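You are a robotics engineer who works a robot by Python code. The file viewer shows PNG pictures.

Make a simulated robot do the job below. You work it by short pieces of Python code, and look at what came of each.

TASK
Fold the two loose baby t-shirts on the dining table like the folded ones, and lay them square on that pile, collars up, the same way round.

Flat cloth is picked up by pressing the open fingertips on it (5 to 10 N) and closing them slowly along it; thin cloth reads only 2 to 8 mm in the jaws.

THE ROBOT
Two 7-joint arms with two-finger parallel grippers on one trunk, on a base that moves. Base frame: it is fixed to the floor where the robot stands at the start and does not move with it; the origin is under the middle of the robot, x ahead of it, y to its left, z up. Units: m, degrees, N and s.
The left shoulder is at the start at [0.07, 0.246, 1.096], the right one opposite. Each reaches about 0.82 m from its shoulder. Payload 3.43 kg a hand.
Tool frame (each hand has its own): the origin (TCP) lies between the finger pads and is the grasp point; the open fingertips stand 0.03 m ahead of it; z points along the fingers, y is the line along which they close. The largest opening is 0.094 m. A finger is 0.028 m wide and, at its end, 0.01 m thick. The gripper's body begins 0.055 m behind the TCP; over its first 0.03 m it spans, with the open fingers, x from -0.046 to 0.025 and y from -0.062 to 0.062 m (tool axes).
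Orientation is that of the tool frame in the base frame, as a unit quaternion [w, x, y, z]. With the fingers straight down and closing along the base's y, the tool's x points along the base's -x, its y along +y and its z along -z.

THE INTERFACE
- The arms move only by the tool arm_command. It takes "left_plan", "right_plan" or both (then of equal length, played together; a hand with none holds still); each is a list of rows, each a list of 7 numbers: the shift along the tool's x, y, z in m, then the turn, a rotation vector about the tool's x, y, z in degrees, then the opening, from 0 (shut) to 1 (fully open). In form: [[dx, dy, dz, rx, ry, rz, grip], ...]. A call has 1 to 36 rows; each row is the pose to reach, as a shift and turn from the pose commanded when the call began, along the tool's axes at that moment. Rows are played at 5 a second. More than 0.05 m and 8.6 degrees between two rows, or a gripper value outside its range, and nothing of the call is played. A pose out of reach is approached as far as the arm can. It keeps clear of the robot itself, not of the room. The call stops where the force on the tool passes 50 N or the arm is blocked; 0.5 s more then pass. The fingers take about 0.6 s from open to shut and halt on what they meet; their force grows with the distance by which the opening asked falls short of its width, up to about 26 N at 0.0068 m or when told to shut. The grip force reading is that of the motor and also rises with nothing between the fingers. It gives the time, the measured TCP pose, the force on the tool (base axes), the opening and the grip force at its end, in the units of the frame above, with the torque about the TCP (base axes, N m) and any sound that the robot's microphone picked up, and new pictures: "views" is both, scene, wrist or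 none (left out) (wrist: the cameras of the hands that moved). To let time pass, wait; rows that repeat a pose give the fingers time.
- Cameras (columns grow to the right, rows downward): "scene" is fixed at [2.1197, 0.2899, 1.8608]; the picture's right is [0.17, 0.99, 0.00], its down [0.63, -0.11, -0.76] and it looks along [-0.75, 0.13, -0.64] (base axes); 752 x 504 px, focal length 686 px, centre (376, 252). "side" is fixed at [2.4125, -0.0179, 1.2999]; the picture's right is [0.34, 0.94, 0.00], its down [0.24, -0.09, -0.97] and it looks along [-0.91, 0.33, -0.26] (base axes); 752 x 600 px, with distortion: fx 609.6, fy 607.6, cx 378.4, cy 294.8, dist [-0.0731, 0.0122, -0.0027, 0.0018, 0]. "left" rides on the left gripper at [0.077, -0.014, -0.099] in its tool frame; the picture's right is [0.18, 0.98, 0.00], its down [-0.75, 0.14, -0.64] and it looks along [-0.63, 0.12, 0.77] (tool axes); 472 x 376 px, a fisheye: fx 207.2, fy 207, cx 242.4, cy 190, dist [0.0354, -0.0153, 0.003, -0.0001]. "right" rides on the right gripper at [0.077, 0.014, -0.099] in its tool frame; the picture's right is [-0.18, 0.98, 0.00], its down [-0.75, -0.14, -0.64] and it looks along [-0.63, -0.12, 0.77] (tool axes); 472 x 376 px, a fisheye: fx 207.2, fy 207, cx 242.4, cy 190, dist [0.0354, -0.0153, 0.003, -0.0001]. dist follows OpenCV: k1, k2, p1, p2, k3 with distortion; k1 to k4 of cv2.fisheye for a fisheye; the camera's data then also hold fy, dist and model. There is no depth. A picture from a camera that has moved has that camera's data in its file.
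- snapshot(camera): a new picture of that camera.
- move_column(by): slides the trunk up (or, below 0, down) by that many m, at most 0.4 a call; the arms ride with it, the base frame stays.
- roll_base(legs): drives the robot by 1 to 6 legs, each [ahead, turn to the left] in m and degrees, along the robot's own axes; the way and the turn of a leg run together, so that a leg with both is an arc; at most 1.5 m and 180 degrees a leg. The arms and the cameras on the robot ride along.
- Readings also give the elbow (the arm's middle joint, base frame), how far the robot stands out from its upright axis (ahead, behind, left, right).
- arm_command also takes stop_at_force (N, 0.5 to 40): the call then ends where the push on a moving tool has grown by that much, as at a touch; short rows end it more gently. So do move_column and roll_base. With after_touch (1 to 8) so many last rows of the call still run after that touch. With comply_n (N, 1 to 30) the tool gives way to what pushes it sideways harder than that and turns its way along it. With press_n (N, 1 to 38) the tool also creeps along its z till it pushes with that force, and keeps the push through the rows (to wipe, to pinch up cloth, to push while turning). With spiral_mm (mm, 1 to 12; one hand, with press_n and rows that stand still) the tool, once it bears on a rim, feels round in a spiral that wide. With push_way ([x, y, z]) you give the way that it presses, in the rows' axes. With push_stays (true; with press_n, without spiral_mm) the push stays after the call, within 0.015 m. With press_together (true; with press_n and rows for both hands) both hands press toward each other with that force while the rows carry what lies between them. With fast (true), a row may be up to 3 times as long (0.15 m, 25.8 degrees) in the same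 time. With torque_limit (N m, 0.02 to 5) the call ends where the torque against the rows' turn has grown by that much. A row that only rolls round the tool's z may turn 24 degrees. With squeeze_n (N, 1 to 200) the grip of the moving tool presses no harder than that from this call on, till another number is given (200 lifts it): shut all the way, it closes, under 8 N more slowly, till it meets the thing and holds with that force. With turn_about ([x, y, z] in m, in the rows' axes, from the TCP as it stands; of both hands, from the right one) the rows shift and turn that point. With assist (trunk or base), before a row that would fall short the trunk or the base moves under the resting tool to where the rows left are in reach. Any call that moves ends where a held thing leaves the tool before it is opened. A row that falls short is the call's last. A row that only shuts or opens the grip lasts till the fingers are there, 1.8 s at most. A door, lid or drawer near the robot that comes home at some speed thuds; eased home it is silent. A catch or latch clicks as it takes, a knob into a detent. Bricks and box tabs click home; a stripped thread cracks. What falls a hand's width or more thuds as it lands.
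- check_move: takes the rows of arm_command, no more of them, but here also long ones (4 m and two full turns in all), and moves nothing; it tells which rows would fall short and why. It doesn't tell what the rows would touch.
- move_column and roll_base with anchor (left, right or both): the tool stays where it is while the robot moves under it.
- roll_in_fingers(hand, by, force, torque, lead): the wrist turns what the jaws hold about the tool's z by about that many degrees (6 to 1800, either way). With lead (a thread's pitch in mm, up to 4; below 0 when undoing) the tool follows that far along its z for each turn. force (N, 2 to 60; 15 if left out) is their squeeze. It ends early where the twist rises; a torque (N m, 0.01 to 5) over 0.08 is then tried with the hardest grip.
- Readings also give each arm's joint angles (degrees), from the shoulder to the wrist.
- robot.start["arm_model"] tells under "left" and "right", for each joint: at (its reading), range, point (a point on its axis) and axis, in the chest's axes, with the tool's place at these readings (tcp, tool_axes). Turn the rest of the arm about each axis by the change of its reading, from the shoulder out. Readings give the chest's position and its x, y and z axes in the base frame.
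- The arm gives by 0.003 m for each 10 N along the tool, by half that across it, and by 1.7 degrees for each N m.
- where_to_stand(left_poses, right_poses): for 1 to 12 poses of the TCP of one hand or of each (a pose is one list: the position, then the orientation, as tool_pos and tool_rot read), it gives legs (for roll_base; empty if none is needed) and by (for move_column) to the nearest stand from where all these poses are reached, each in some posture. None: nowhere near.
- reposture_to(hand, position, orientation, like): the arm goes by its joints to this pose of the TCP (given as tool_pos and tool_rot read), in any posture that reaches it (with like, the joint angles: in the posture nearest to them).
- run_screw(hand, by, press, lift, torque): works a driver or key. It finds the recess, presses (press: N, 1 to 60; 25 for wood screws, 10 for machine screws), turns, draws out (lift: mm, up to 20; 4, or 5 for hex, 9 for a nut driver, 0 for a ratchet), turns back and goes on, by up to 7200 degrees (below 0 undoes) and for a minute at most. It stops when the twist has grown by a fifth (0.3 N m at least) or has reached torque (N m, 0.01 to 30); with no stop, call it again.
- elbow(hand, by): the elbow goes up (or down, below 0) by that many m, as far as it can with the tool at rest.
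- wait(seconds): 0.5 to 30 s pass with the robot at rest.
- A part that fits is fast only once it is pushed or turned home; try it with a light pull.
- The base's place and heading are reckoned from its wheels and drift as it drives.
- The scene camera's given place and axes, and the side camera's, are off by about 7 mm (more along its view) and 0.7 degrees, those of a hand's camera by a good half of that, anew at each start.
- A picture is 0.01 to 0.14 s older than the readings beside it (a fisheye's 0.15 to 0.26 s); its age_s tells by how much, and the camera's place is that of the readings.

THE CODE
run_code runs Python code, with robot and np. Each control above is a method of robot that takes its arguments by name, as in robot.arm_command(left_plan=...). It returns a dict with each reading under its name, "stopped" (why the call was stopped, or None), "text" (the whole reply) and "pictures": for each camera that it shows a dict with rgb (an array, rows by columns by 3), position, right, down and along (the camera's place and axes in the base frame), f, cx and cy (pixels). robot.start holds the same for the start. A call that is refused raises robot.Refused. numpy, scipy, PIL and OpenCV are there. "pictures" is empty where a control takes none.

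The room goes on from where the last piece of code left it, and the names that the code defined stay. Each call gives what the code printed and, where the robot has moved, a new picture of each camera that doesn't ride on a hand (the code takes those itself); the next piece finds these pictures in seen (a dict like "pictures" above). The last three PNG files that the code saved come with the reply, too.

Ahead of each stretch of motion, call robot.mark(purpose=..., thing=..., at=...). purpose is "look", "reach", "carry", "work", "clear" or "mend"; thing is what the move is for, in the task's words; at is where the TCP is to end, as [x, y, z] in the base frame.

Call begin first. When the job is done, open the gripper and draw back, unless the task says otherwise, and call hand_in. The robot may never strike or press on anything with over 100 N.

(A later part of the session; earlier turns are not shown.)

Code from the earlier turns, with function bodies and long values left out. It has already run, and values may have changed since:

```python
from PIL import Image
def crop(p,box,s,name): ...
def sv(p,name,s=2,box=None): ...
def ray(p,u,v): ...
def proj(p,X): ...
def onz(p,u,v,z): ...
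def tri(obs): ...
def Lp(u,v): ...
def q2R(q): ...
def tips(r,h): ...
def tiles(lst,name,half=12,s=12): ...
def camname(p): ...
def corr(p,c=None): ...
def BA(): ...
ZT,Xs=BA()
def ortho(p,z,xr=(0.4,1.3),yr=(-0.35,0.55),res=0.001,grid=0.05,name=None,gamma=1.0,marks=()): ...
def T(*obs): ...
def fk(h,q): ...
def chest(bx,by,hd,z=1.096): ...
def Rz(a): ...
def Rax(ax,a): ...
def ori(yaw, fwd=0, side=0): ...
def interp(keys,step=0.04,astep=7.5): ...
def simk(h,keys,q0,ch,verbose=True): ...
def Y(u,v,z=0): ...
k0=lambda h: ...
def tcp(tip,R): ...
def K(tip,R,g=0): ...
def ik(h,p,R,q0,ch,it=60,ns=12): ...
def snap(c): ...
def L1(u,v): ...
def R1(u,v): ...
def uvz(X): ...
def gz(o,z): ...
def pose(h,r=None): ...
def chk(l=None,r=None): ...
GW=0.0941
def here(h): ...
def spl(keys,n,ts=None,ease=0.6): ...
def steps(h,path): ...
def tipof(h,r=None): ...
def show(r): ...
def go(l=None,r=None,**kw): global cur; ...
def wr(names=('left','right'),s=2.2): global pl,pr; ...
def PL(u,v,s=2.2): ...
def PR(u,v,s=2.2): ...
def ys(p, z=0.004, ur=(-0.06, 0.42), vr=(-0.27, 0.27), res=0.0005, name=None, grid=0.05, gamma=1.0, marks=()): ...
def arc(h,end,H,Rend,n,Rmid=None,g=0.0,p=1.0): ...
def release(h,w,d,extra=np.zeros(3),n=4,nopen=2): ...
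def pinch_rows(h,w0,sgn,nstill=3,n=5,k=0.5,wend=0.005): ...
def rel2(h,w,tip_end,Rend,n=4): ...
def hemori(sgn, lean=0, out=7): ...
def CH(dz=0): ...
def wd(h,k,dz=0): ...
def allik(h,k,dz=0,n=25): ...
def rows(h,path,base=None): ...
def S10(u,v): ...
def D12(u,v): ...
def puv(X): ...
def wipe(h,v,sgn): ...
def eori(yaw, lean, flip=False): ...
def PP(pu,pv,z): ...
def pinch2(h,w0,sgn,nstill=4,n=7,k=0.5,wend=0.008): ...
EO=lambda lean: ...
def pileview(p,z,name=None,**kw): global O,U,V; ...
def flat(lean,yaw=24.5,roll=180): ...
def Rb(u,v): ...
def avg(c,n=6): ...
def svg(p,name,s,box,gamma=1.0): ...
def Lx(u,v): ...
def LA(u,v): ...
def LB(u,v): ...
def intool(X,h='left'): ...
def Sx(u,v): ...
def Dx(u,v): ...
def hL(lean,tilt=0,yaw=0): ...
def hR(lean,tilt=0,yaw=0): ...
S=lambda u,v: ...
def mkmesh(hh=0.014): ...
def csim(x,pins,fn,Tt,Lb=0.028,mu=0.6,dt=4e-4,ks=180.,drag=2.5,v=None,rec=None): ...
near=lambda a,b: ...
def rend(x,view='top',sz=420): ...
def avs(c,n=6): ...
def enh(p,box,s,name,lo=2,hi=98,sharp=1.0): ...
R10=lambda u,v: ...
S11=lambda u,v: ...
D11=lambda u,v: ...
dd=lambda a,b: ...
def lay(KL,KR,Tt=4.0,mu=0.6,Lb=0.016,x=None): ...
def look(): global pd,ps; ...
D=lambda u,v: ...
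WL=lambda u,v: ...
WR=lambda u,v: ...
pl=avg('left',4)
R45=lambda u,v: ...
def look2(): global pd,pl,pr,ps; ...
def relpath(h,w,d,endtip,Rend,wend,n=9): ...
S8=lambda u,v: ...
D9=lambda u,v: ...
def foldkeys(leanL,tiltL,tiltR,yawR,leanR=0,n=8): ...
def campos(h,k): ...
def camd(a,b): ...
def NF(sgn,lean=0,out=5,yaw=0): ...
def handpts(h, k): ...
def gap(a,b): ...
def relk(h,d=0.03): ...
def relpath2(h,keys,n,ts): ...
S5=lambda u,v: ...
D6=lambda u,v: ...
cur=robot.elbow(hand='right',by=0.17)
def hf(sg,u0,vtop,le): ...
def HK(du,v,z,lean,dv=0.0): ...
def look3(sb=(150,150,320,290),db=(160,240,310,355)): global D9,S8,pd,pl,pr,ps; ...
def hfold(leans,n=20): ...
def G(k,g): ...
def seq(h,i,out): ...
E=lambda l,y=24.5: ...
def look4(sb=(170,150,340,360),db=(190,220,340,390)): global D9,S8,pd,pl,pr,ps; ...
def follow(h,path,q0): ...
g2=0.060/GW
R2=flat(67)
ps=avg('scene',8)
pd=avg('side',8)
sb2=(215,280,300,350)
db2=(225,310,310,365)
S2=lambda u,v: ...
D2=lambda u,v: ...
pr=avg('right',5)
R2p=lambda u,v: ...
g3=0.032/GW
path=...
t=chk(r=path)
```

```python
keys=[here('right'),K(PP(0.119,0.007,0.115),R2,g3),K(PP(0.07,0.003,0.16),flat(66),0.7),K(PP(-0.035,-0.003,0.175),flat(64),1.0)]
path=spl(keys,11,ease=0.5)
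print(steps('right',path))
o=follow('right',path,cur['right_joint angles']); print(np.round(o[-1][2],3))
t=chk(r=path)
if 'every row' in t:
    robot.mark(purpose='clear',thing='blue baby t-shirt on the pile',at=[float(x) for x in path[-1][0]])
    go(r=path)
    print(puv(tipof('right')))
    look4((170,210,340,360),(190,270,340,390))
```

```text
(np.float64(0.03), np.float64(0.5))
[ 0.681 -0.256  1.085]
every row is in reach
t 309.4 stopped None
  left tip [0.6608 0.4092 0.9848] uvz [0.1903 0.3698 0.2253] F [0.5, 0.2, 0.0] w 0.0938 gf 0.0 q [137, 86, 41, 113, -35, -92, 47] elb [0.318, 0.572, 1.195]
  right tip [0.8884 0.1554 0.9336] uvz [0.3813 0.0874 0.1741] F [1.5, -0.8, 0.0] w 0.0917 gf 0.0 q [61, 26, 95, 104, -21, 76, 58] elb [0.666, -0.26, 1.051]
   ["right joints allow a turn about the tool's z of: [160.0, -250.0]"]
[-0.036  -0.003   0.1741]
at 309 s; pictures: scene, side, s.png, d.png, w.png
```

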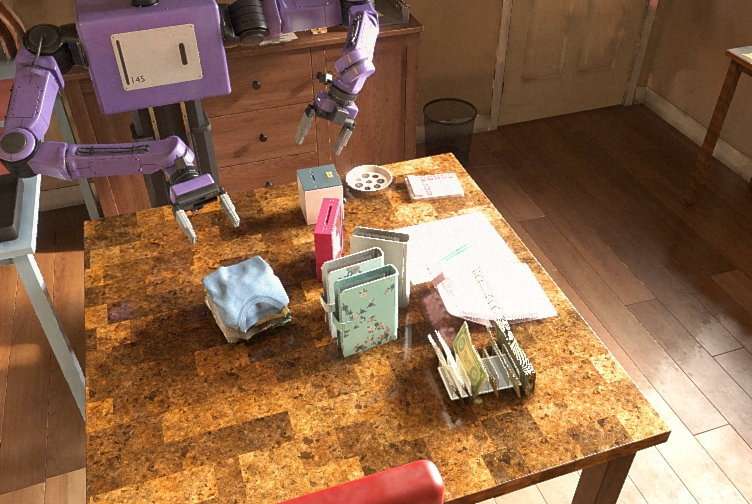

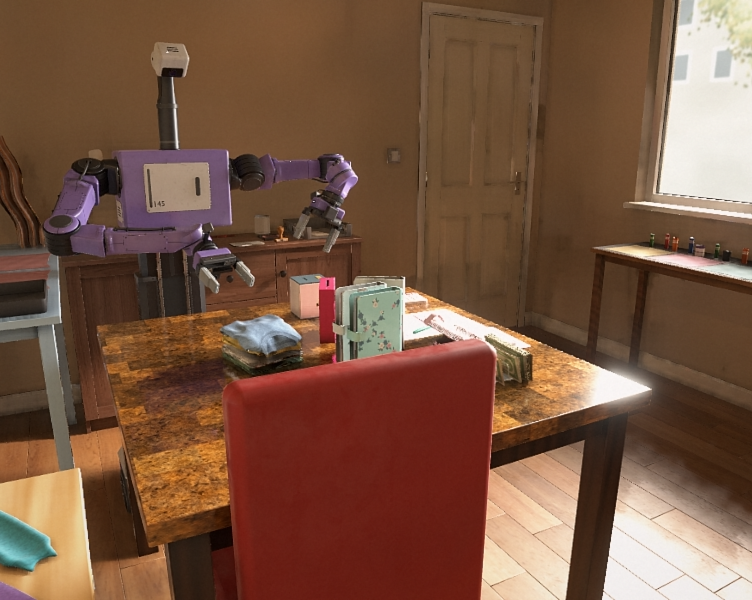

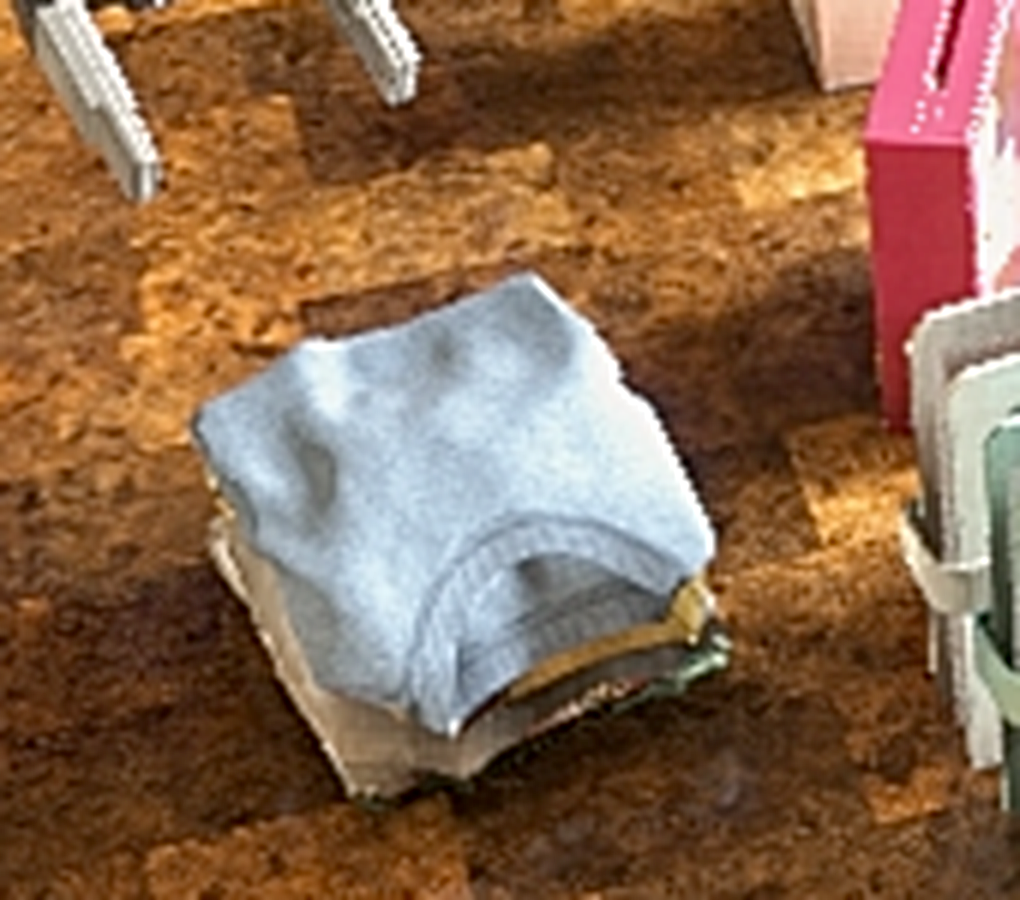

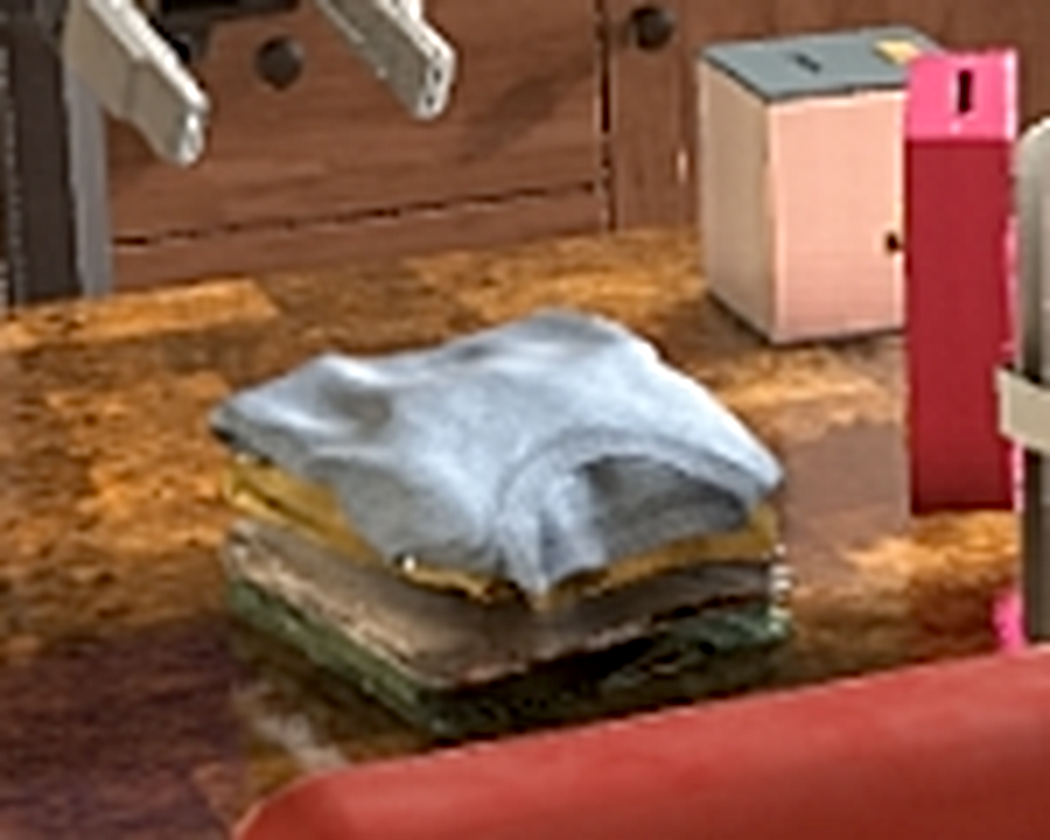

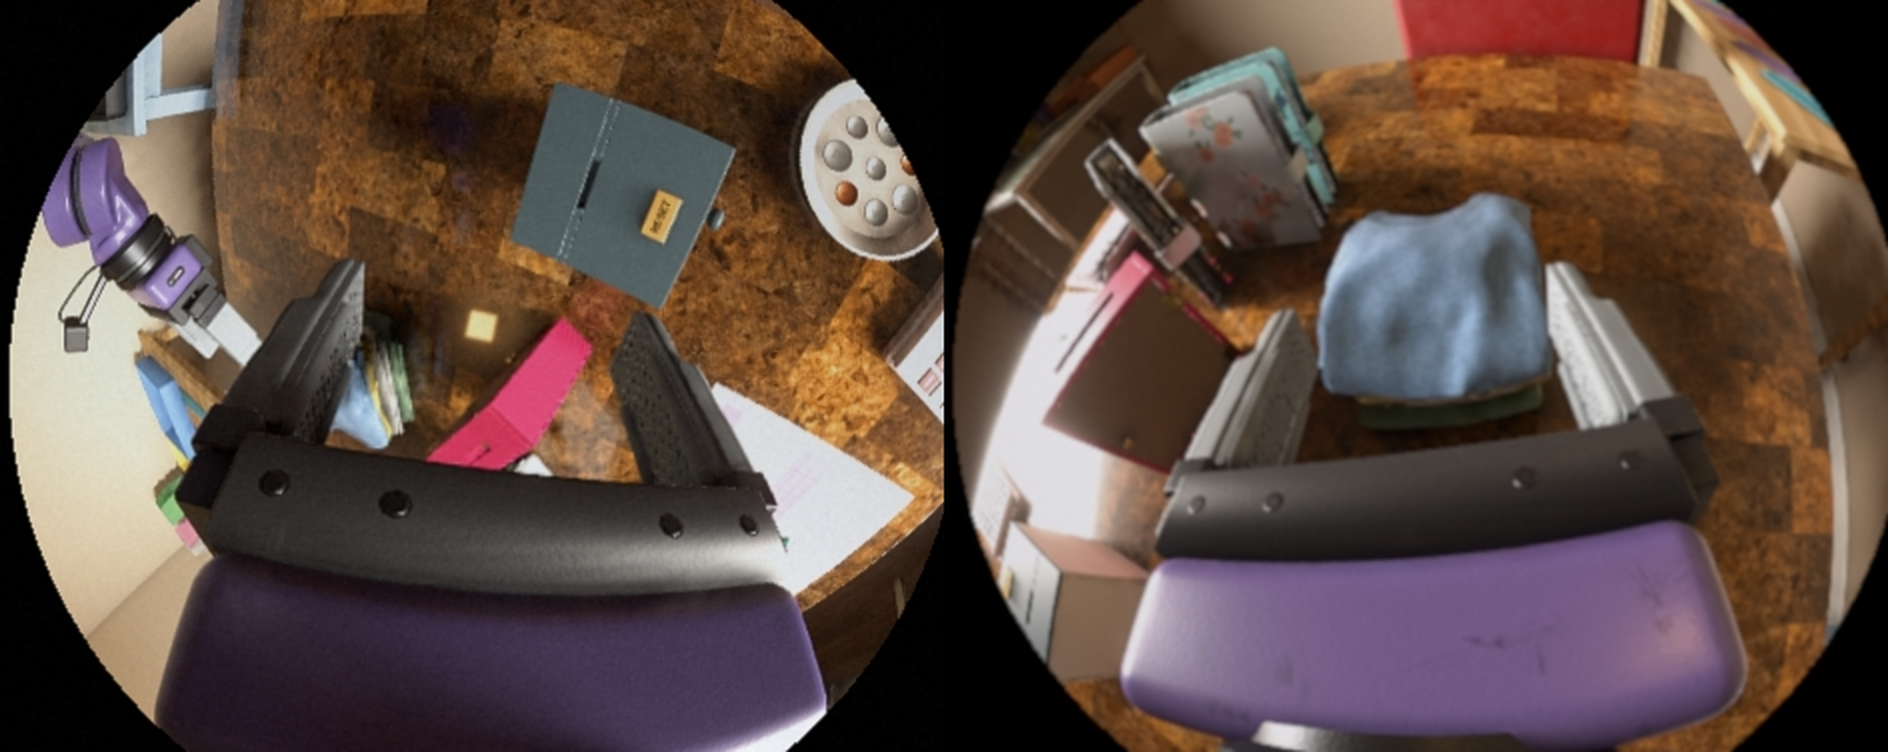

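```python
pr=avg('right',6); rb=(165,80,325,230)
enh(pr,rb,7,'r2.png',sharp=0.4,lo=1,hi=99.5)
ps=avg('scene',6)
a=robot.start['pictures']['scene']['rgb']; b=ps['rgb']
Image.fromarray(np.vstack([np.array(a)[130:504,40:700],np.array(b).astype(np.uint8)[130:504,40:700]])).resize((1320,1496),Image.LANCZOS).save('cmp.png')
im=pileview(pr,ZT+0.078 if False else 0.078,name='pv.png',grid=0.02)
```

```text
at 309 s; pictures: r2.png, cmp.png, pv.png
```

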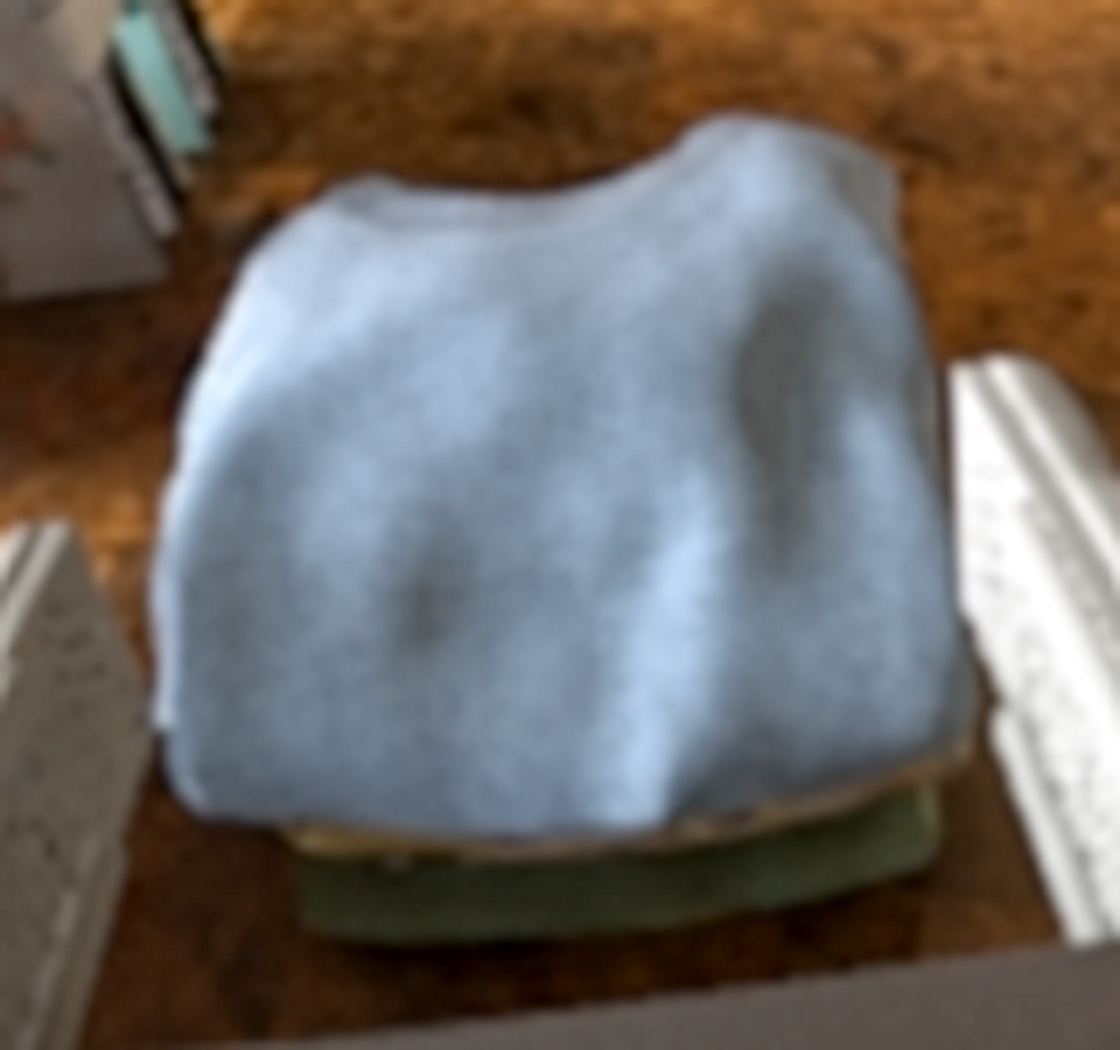

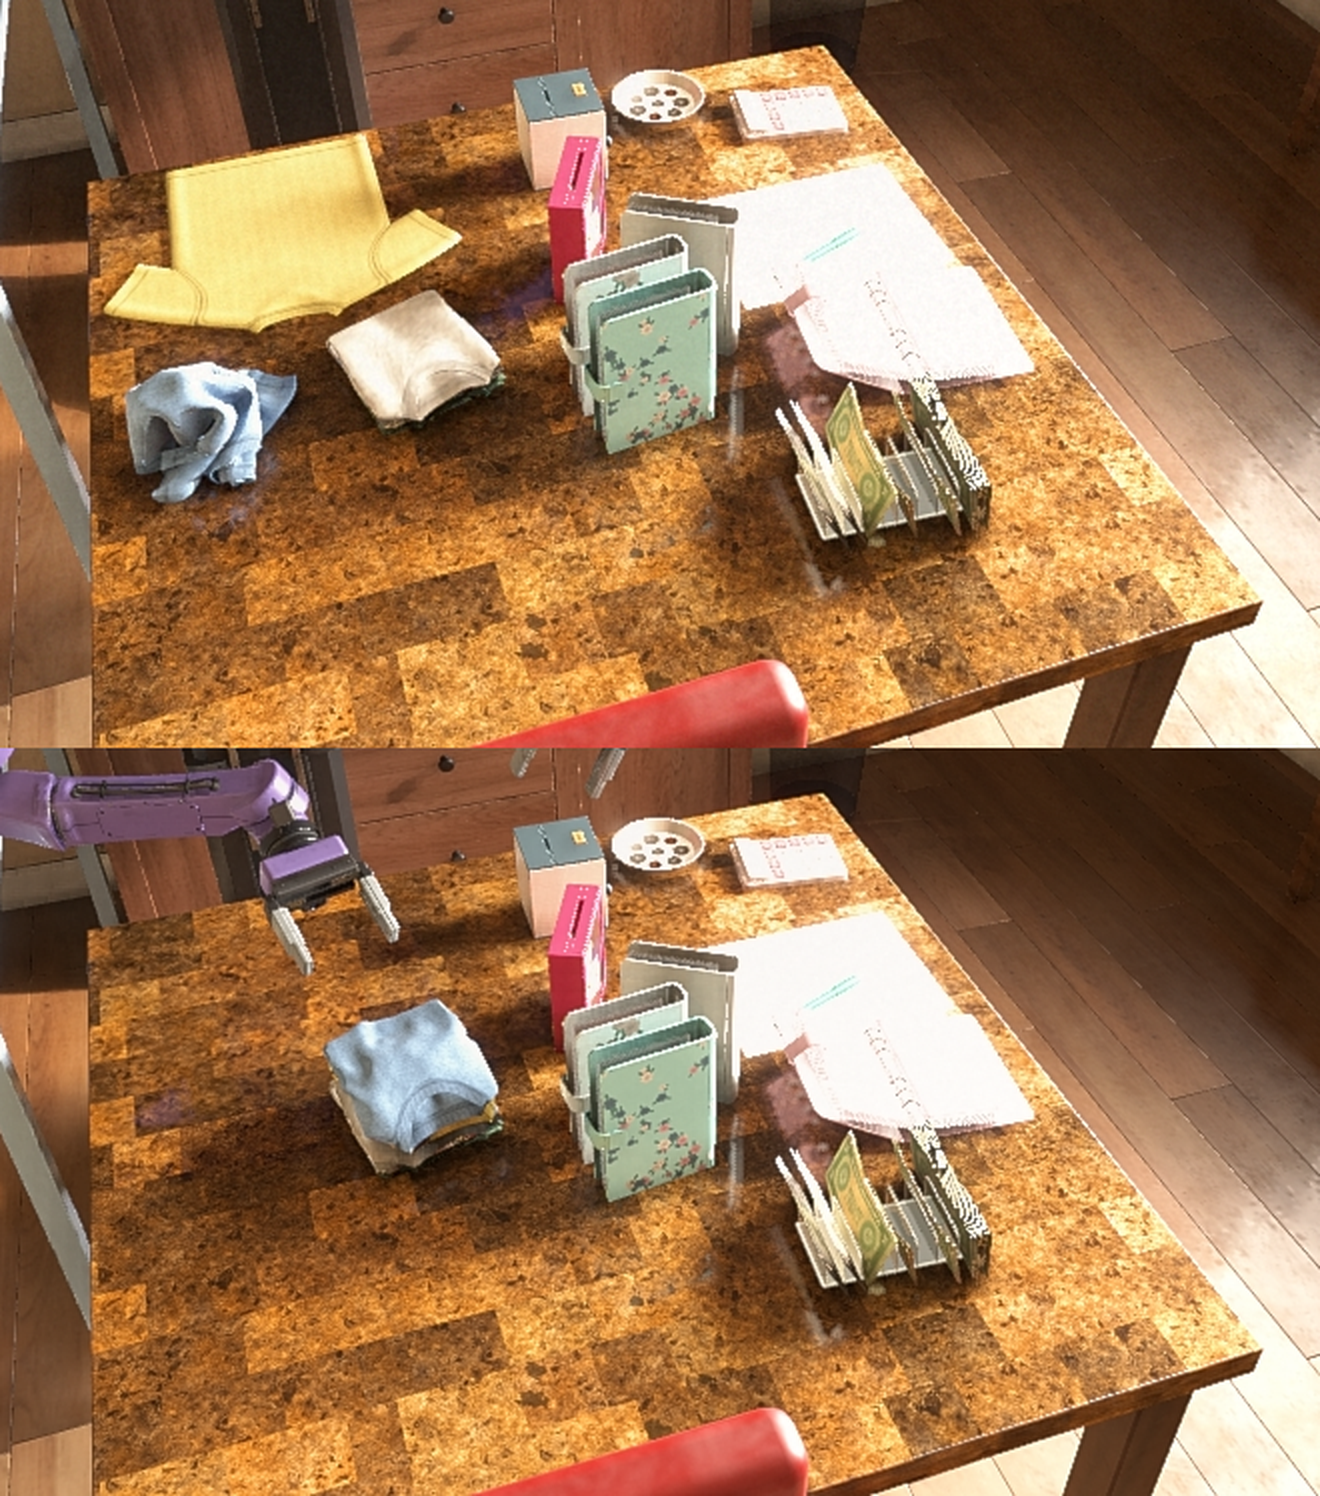

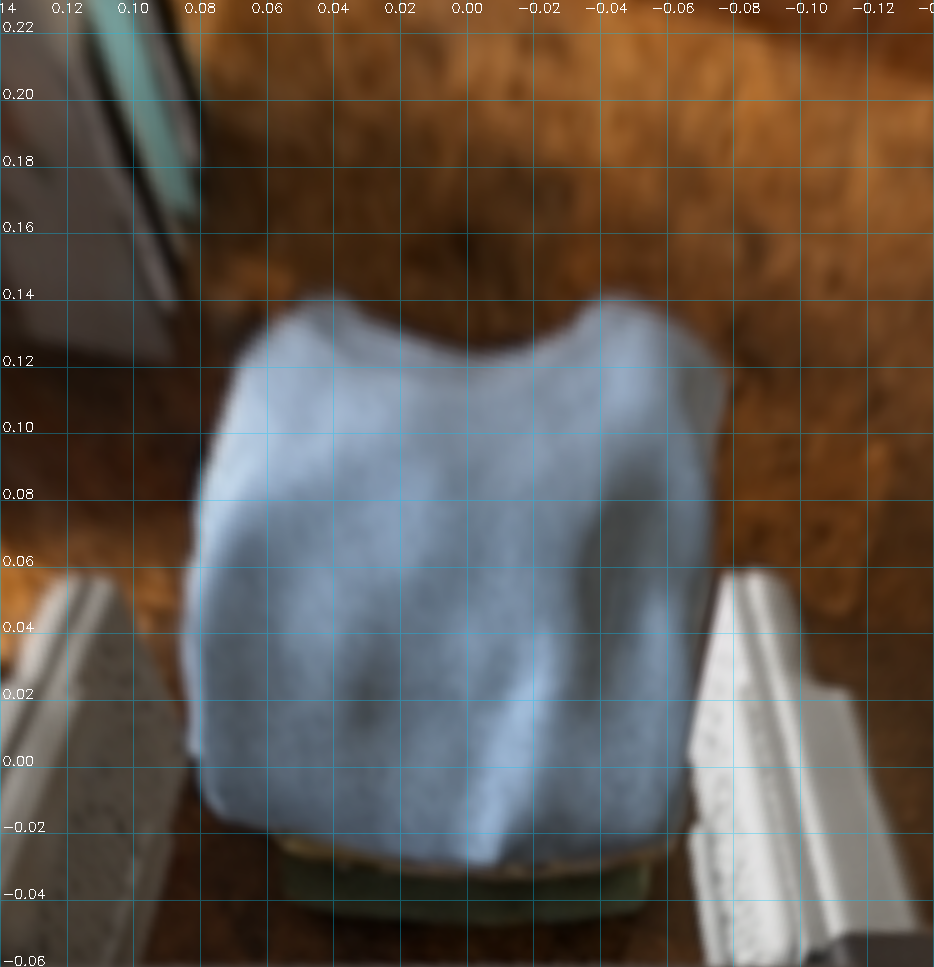

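```python
look4((170,210,340,360),(190,270,340,390))
RR=lambda u,v:(pr,rb[0]+u/7,rb[1]+v/7)
for k,obs in {
 'blue foldL':(S8(531,274),D9(553,315),RR(195,800)),
 'blue foldR':(S8(193,418),D9(213,420),RR(955,720)),
 'blue collarR':(S8(448,738),D9(540,595),RR(740,118)),
 'blue collarL':(S8(672,600),D9(745,520),RR(378,182)),
 'blue shL':(S8(715,555),D9(782,480)),
 'blue shR':(S8(320,685),D9(400,565)),
 'blue neck':(S8(545,553),D9(620,455)),
 'blue bump':(S8(313,340),D9(330,355),RR(650,815)),
 'beige foldR':(S8(212,535),D9(228,535)),
 'beige shR':(S8(352,793),D9(425,688)),
 'beige collarR':(S8(462,778),D9(545,660)),
 'green foldR':(D9(228,600),RR(935,850)),
 'green shL':(S8(728,655),D9(790,632)),
 'yellow foldR':(S8(210,480),D9(225,490)),
 'yellow collarL':(S8(692,640),D9(765,548)),
 }.items():
    r=T(*obs); print(k,puv(r[0]),r[1])
enh(pl,(140,130,230,240),9,'l2.png',sharp=0.4,lo=1,hi=99.5)
enh(pd,(210,300,315,385),10,'d2.png',sharp=0.5,lo=1,hi=99.8)
enh(ps,(190,245,305,355),9,'s2.png',sharp=0.5,lo=1,hi=99.8)
```

```text
blue foldL [-0.0135  0.077   0.0844] [0.002, 0.0026, 0.0046]
blue foldR [-0.0188 -0.0613  0.0766] [0.0025, 0.0028, 0.0015]
blue collarR [ 0.1644 -0.0504  0.0558] [0.0013, 0.0015, 0.0007]
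blue collarL [0.1563 0.0419 0.0605] [0.0041, 0.0046, 0.0021]
blue shL [0.139  0.0702 0.0593] [0.0009, 0.0009]
blue shR [ 0.1175 -0.0754  0.059 ] [0.0016, 0.0016]
blue neck [0.1212 0.0133 0.0777] [0.0004, 0.0004]
blue bump [-0.0296 -0.0068  0.0838] [0.0007, 0.0005, 0.0003]
beige foldR [-0.0027 -0.0686  0.0363] [0.0003, 0.0003]
beige shR [ 0.135  -0.0784  0.0208] [0.0007, 0.0007]
beige collarR [ 0.1579 -0.0457  0.0284] [0.0003, 0.0003]
green foldR [-0.0153 -0.0636  0.0072] [0.0, 0.0]
green shL [0.134  0.074  0.0004] [0.0003, 0.0003]
yellow foldR [-0.0193 -0.0596  0.047 ] [0.0, 0.0]
yellow collarL [0.1585 0.0477 0.0445] [0.0012, 0.0012]
at 309 s; pictures: l2.png, d2.png, s2.png
```

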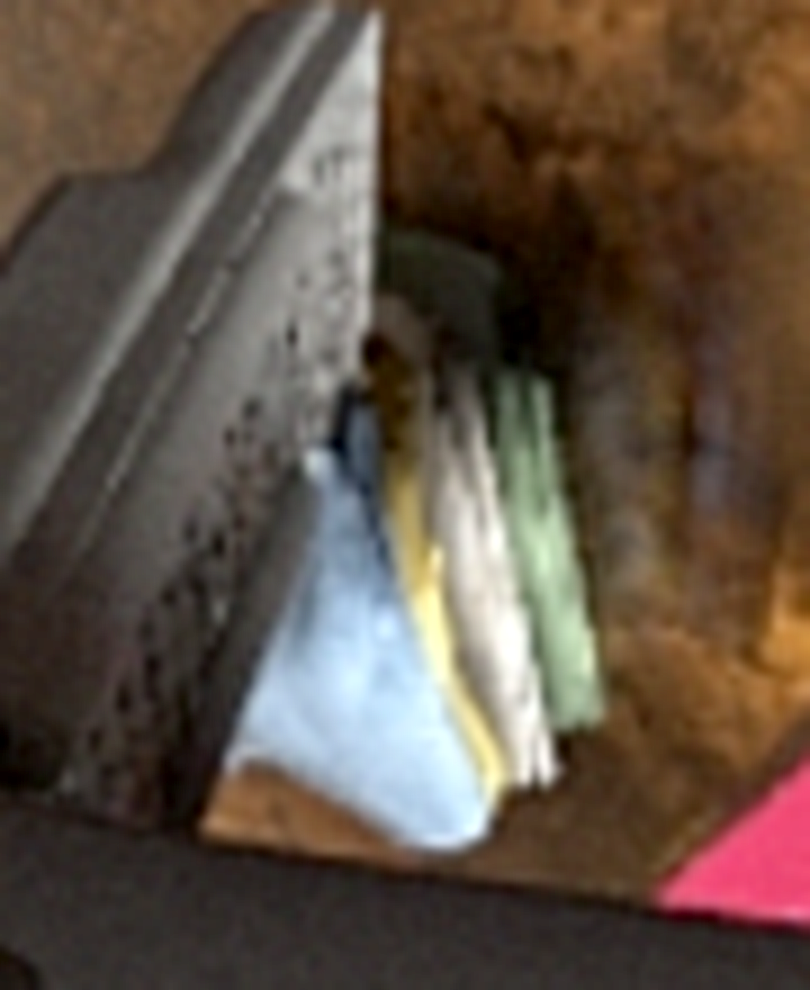

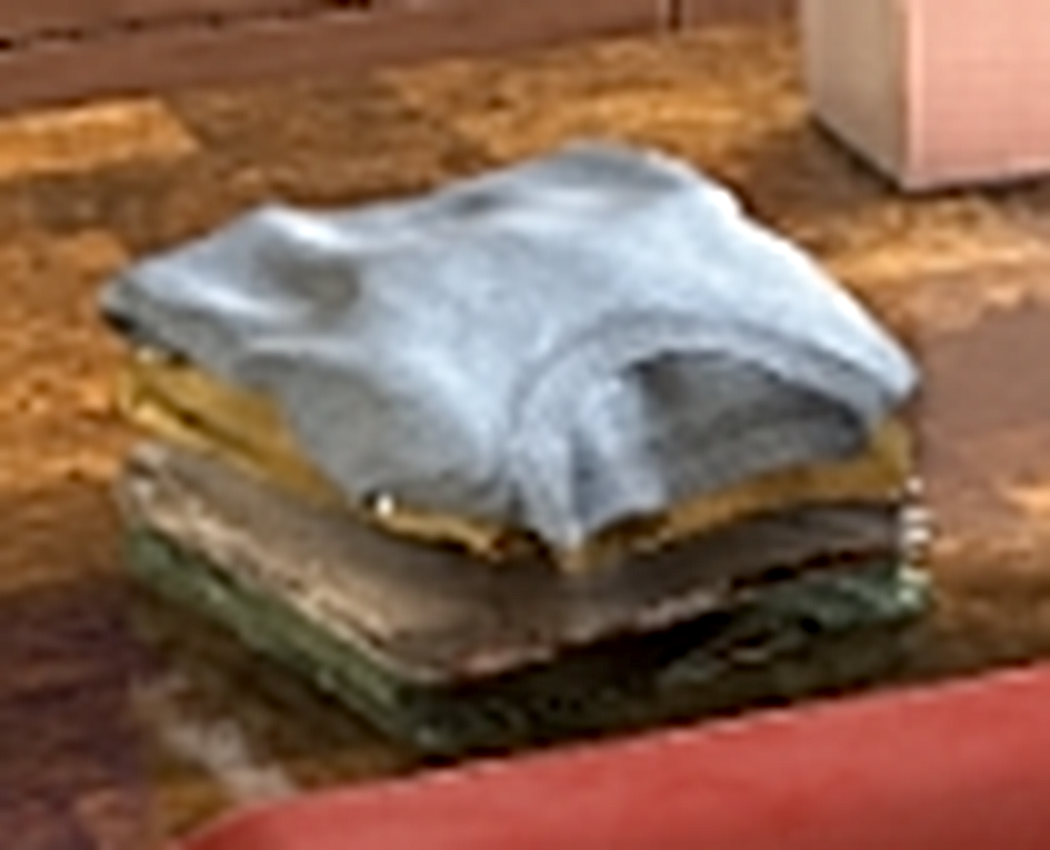

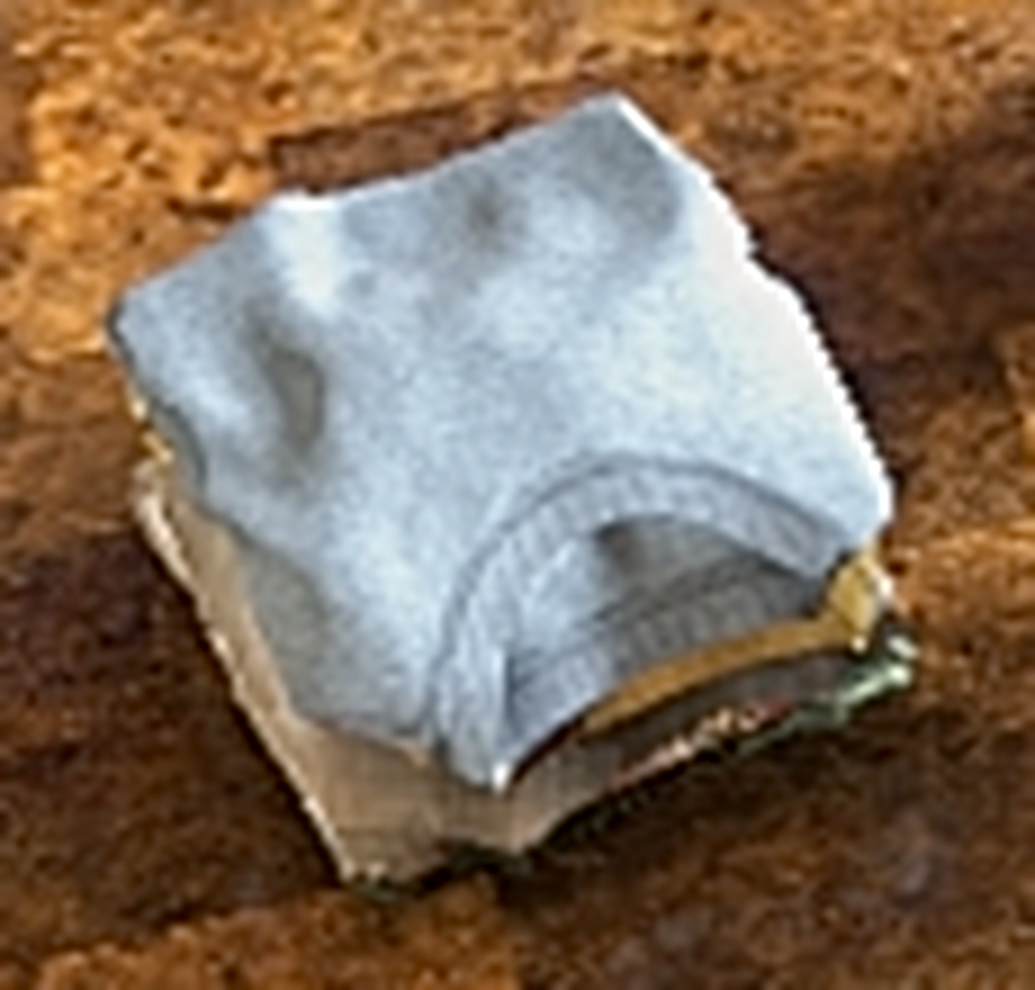

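```python
kend=K(PP(-0.085,0.0,0.275),flat(58),1.0)
path=spl([here('right'),kend],7,ease=0.7)
print(steps('right',path))
o=follow('right',path,cur['right_joint angles']); els=np.array([x[2] for x in o]); print(np.round(els,3))
try: print('gap',gap(here('left'),kend))
except Exception as e: print(e)
t=chk(r=path)
if 'every row' in t and els[:,2].min()>1.03 and els[:,1].min()>-0.34:
    robot.mark(purpose='clear',thing='pile of folded baby t-shirts',at=[float(x) for x in kend[0]])
    go(r=path)
    look4((170,210,340,360),(190,270,340,390))
```

```text
(np.float64(0.027), np.float64(1.6))
[[ 0.668 -0.261  1.056]
 [ 0.671 -0.264  1.065]
 [ 0.676 -0.267  1.079]
 [ 0.681 -0.271  1.095]
 [ 0.685 -0.273  1.11 ]
 [ 0.687 -0.274  1.12 ]
 [ 0.689 -0.274  1.126]]
gap 0.199
every row is in reach
t 311.2 stopped None
  left tip [0.6608 0.4092 0.9849] uvz [0.1903 0.3698 0.2254] F [0.5, 0.3, -0.1] w 0.0938 gf 0.0 q [137, 86, 41, 113, -35, -92, 47] elb [0.318, 0.572, 1.195]
  right tip [0.8434 0.1381 1.0341] uvz [0.3344 0.0765 0.2746] F [1.5, -0.4, 0.0] w 0.0917 gf 0.0 q [73, 29, 100, 118, -7, 96, 45] elb [0.685, -0.272, 1.109]
   ["right joints allow a turn about the tool's z of: [180.0, -310.0]"]
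at 311 s; pictures: scene, side, s.png, d.png, w.png
```

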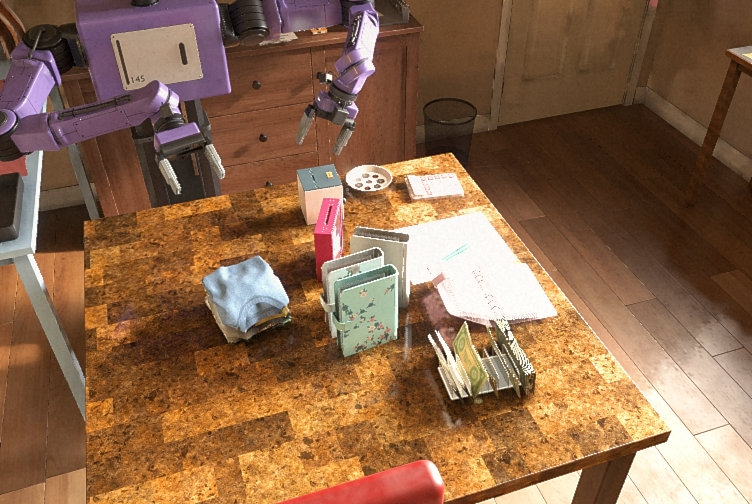

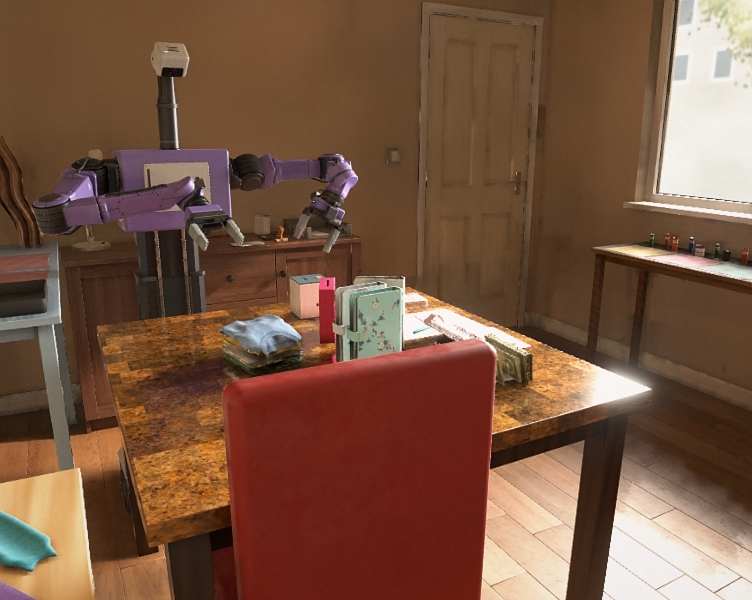

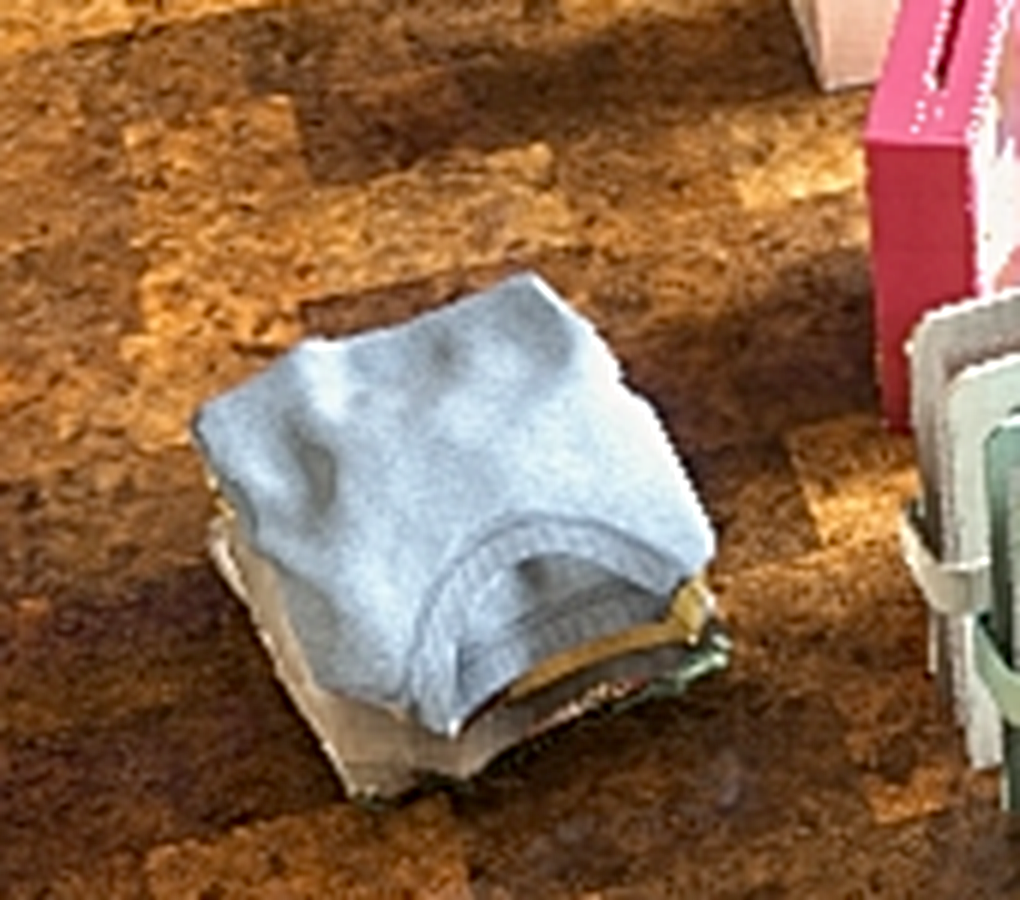

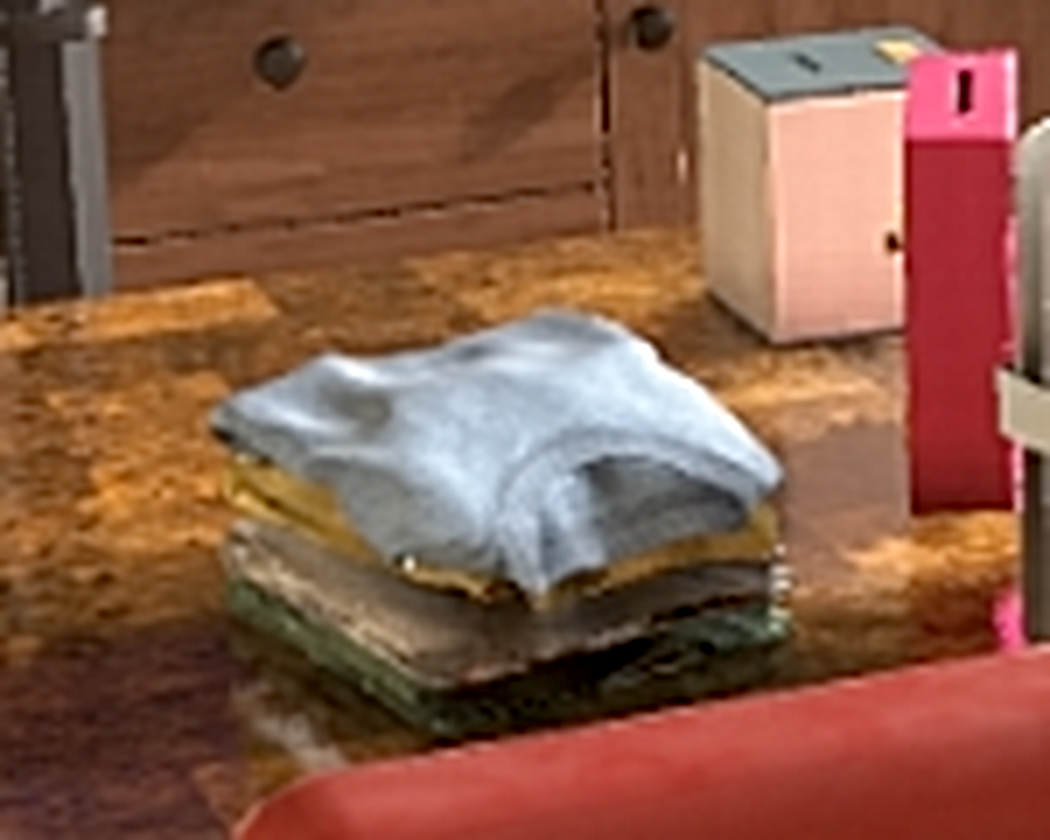

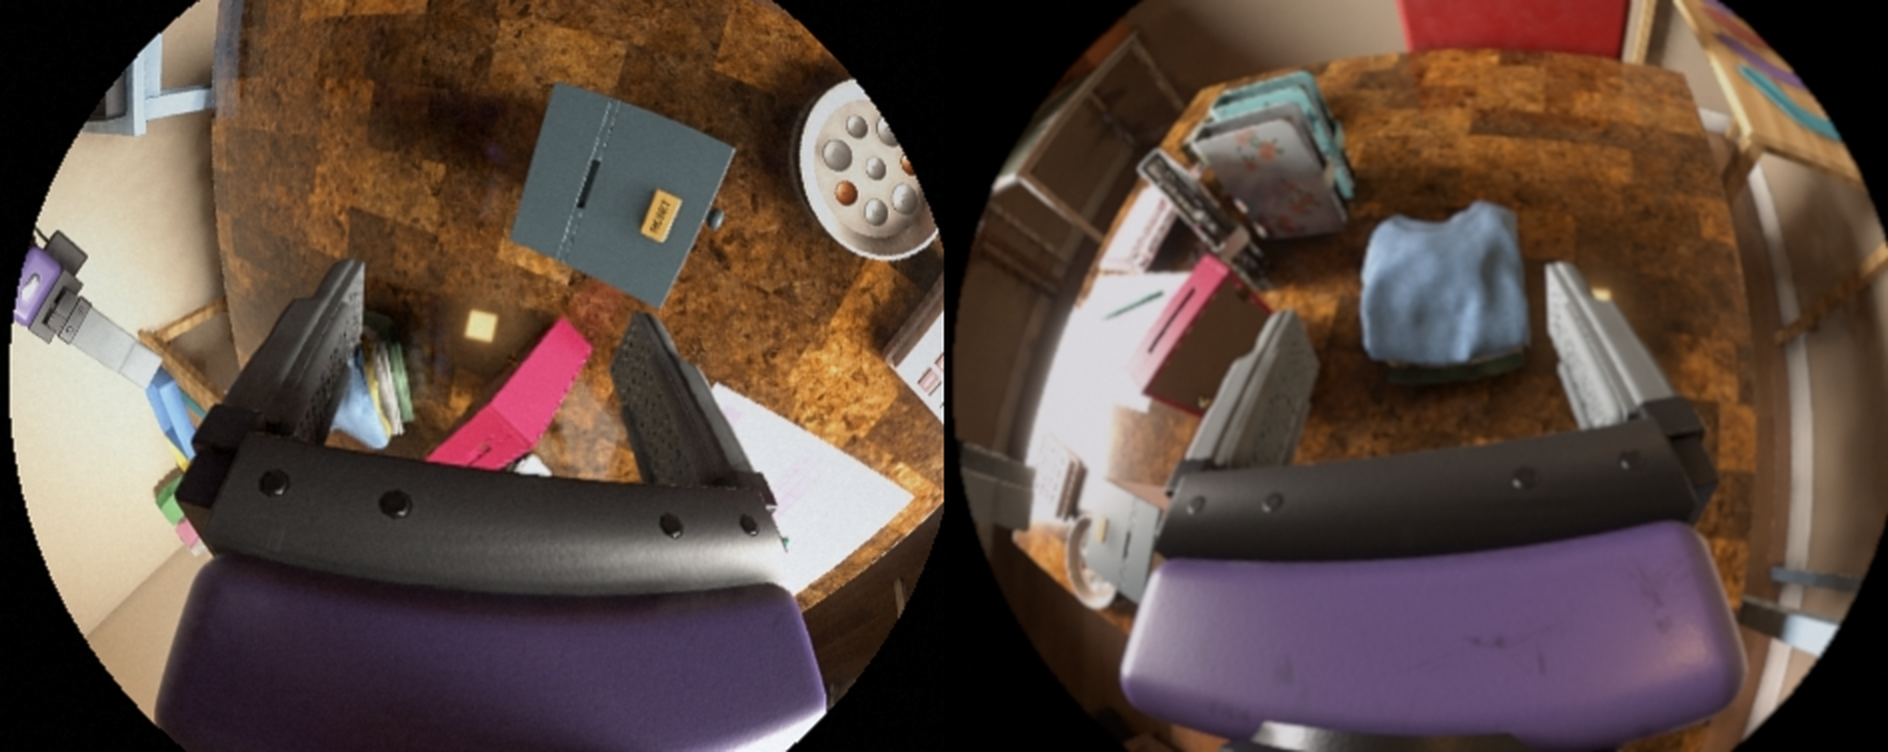

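Request:
hand_in()

```text
Handed in.
```

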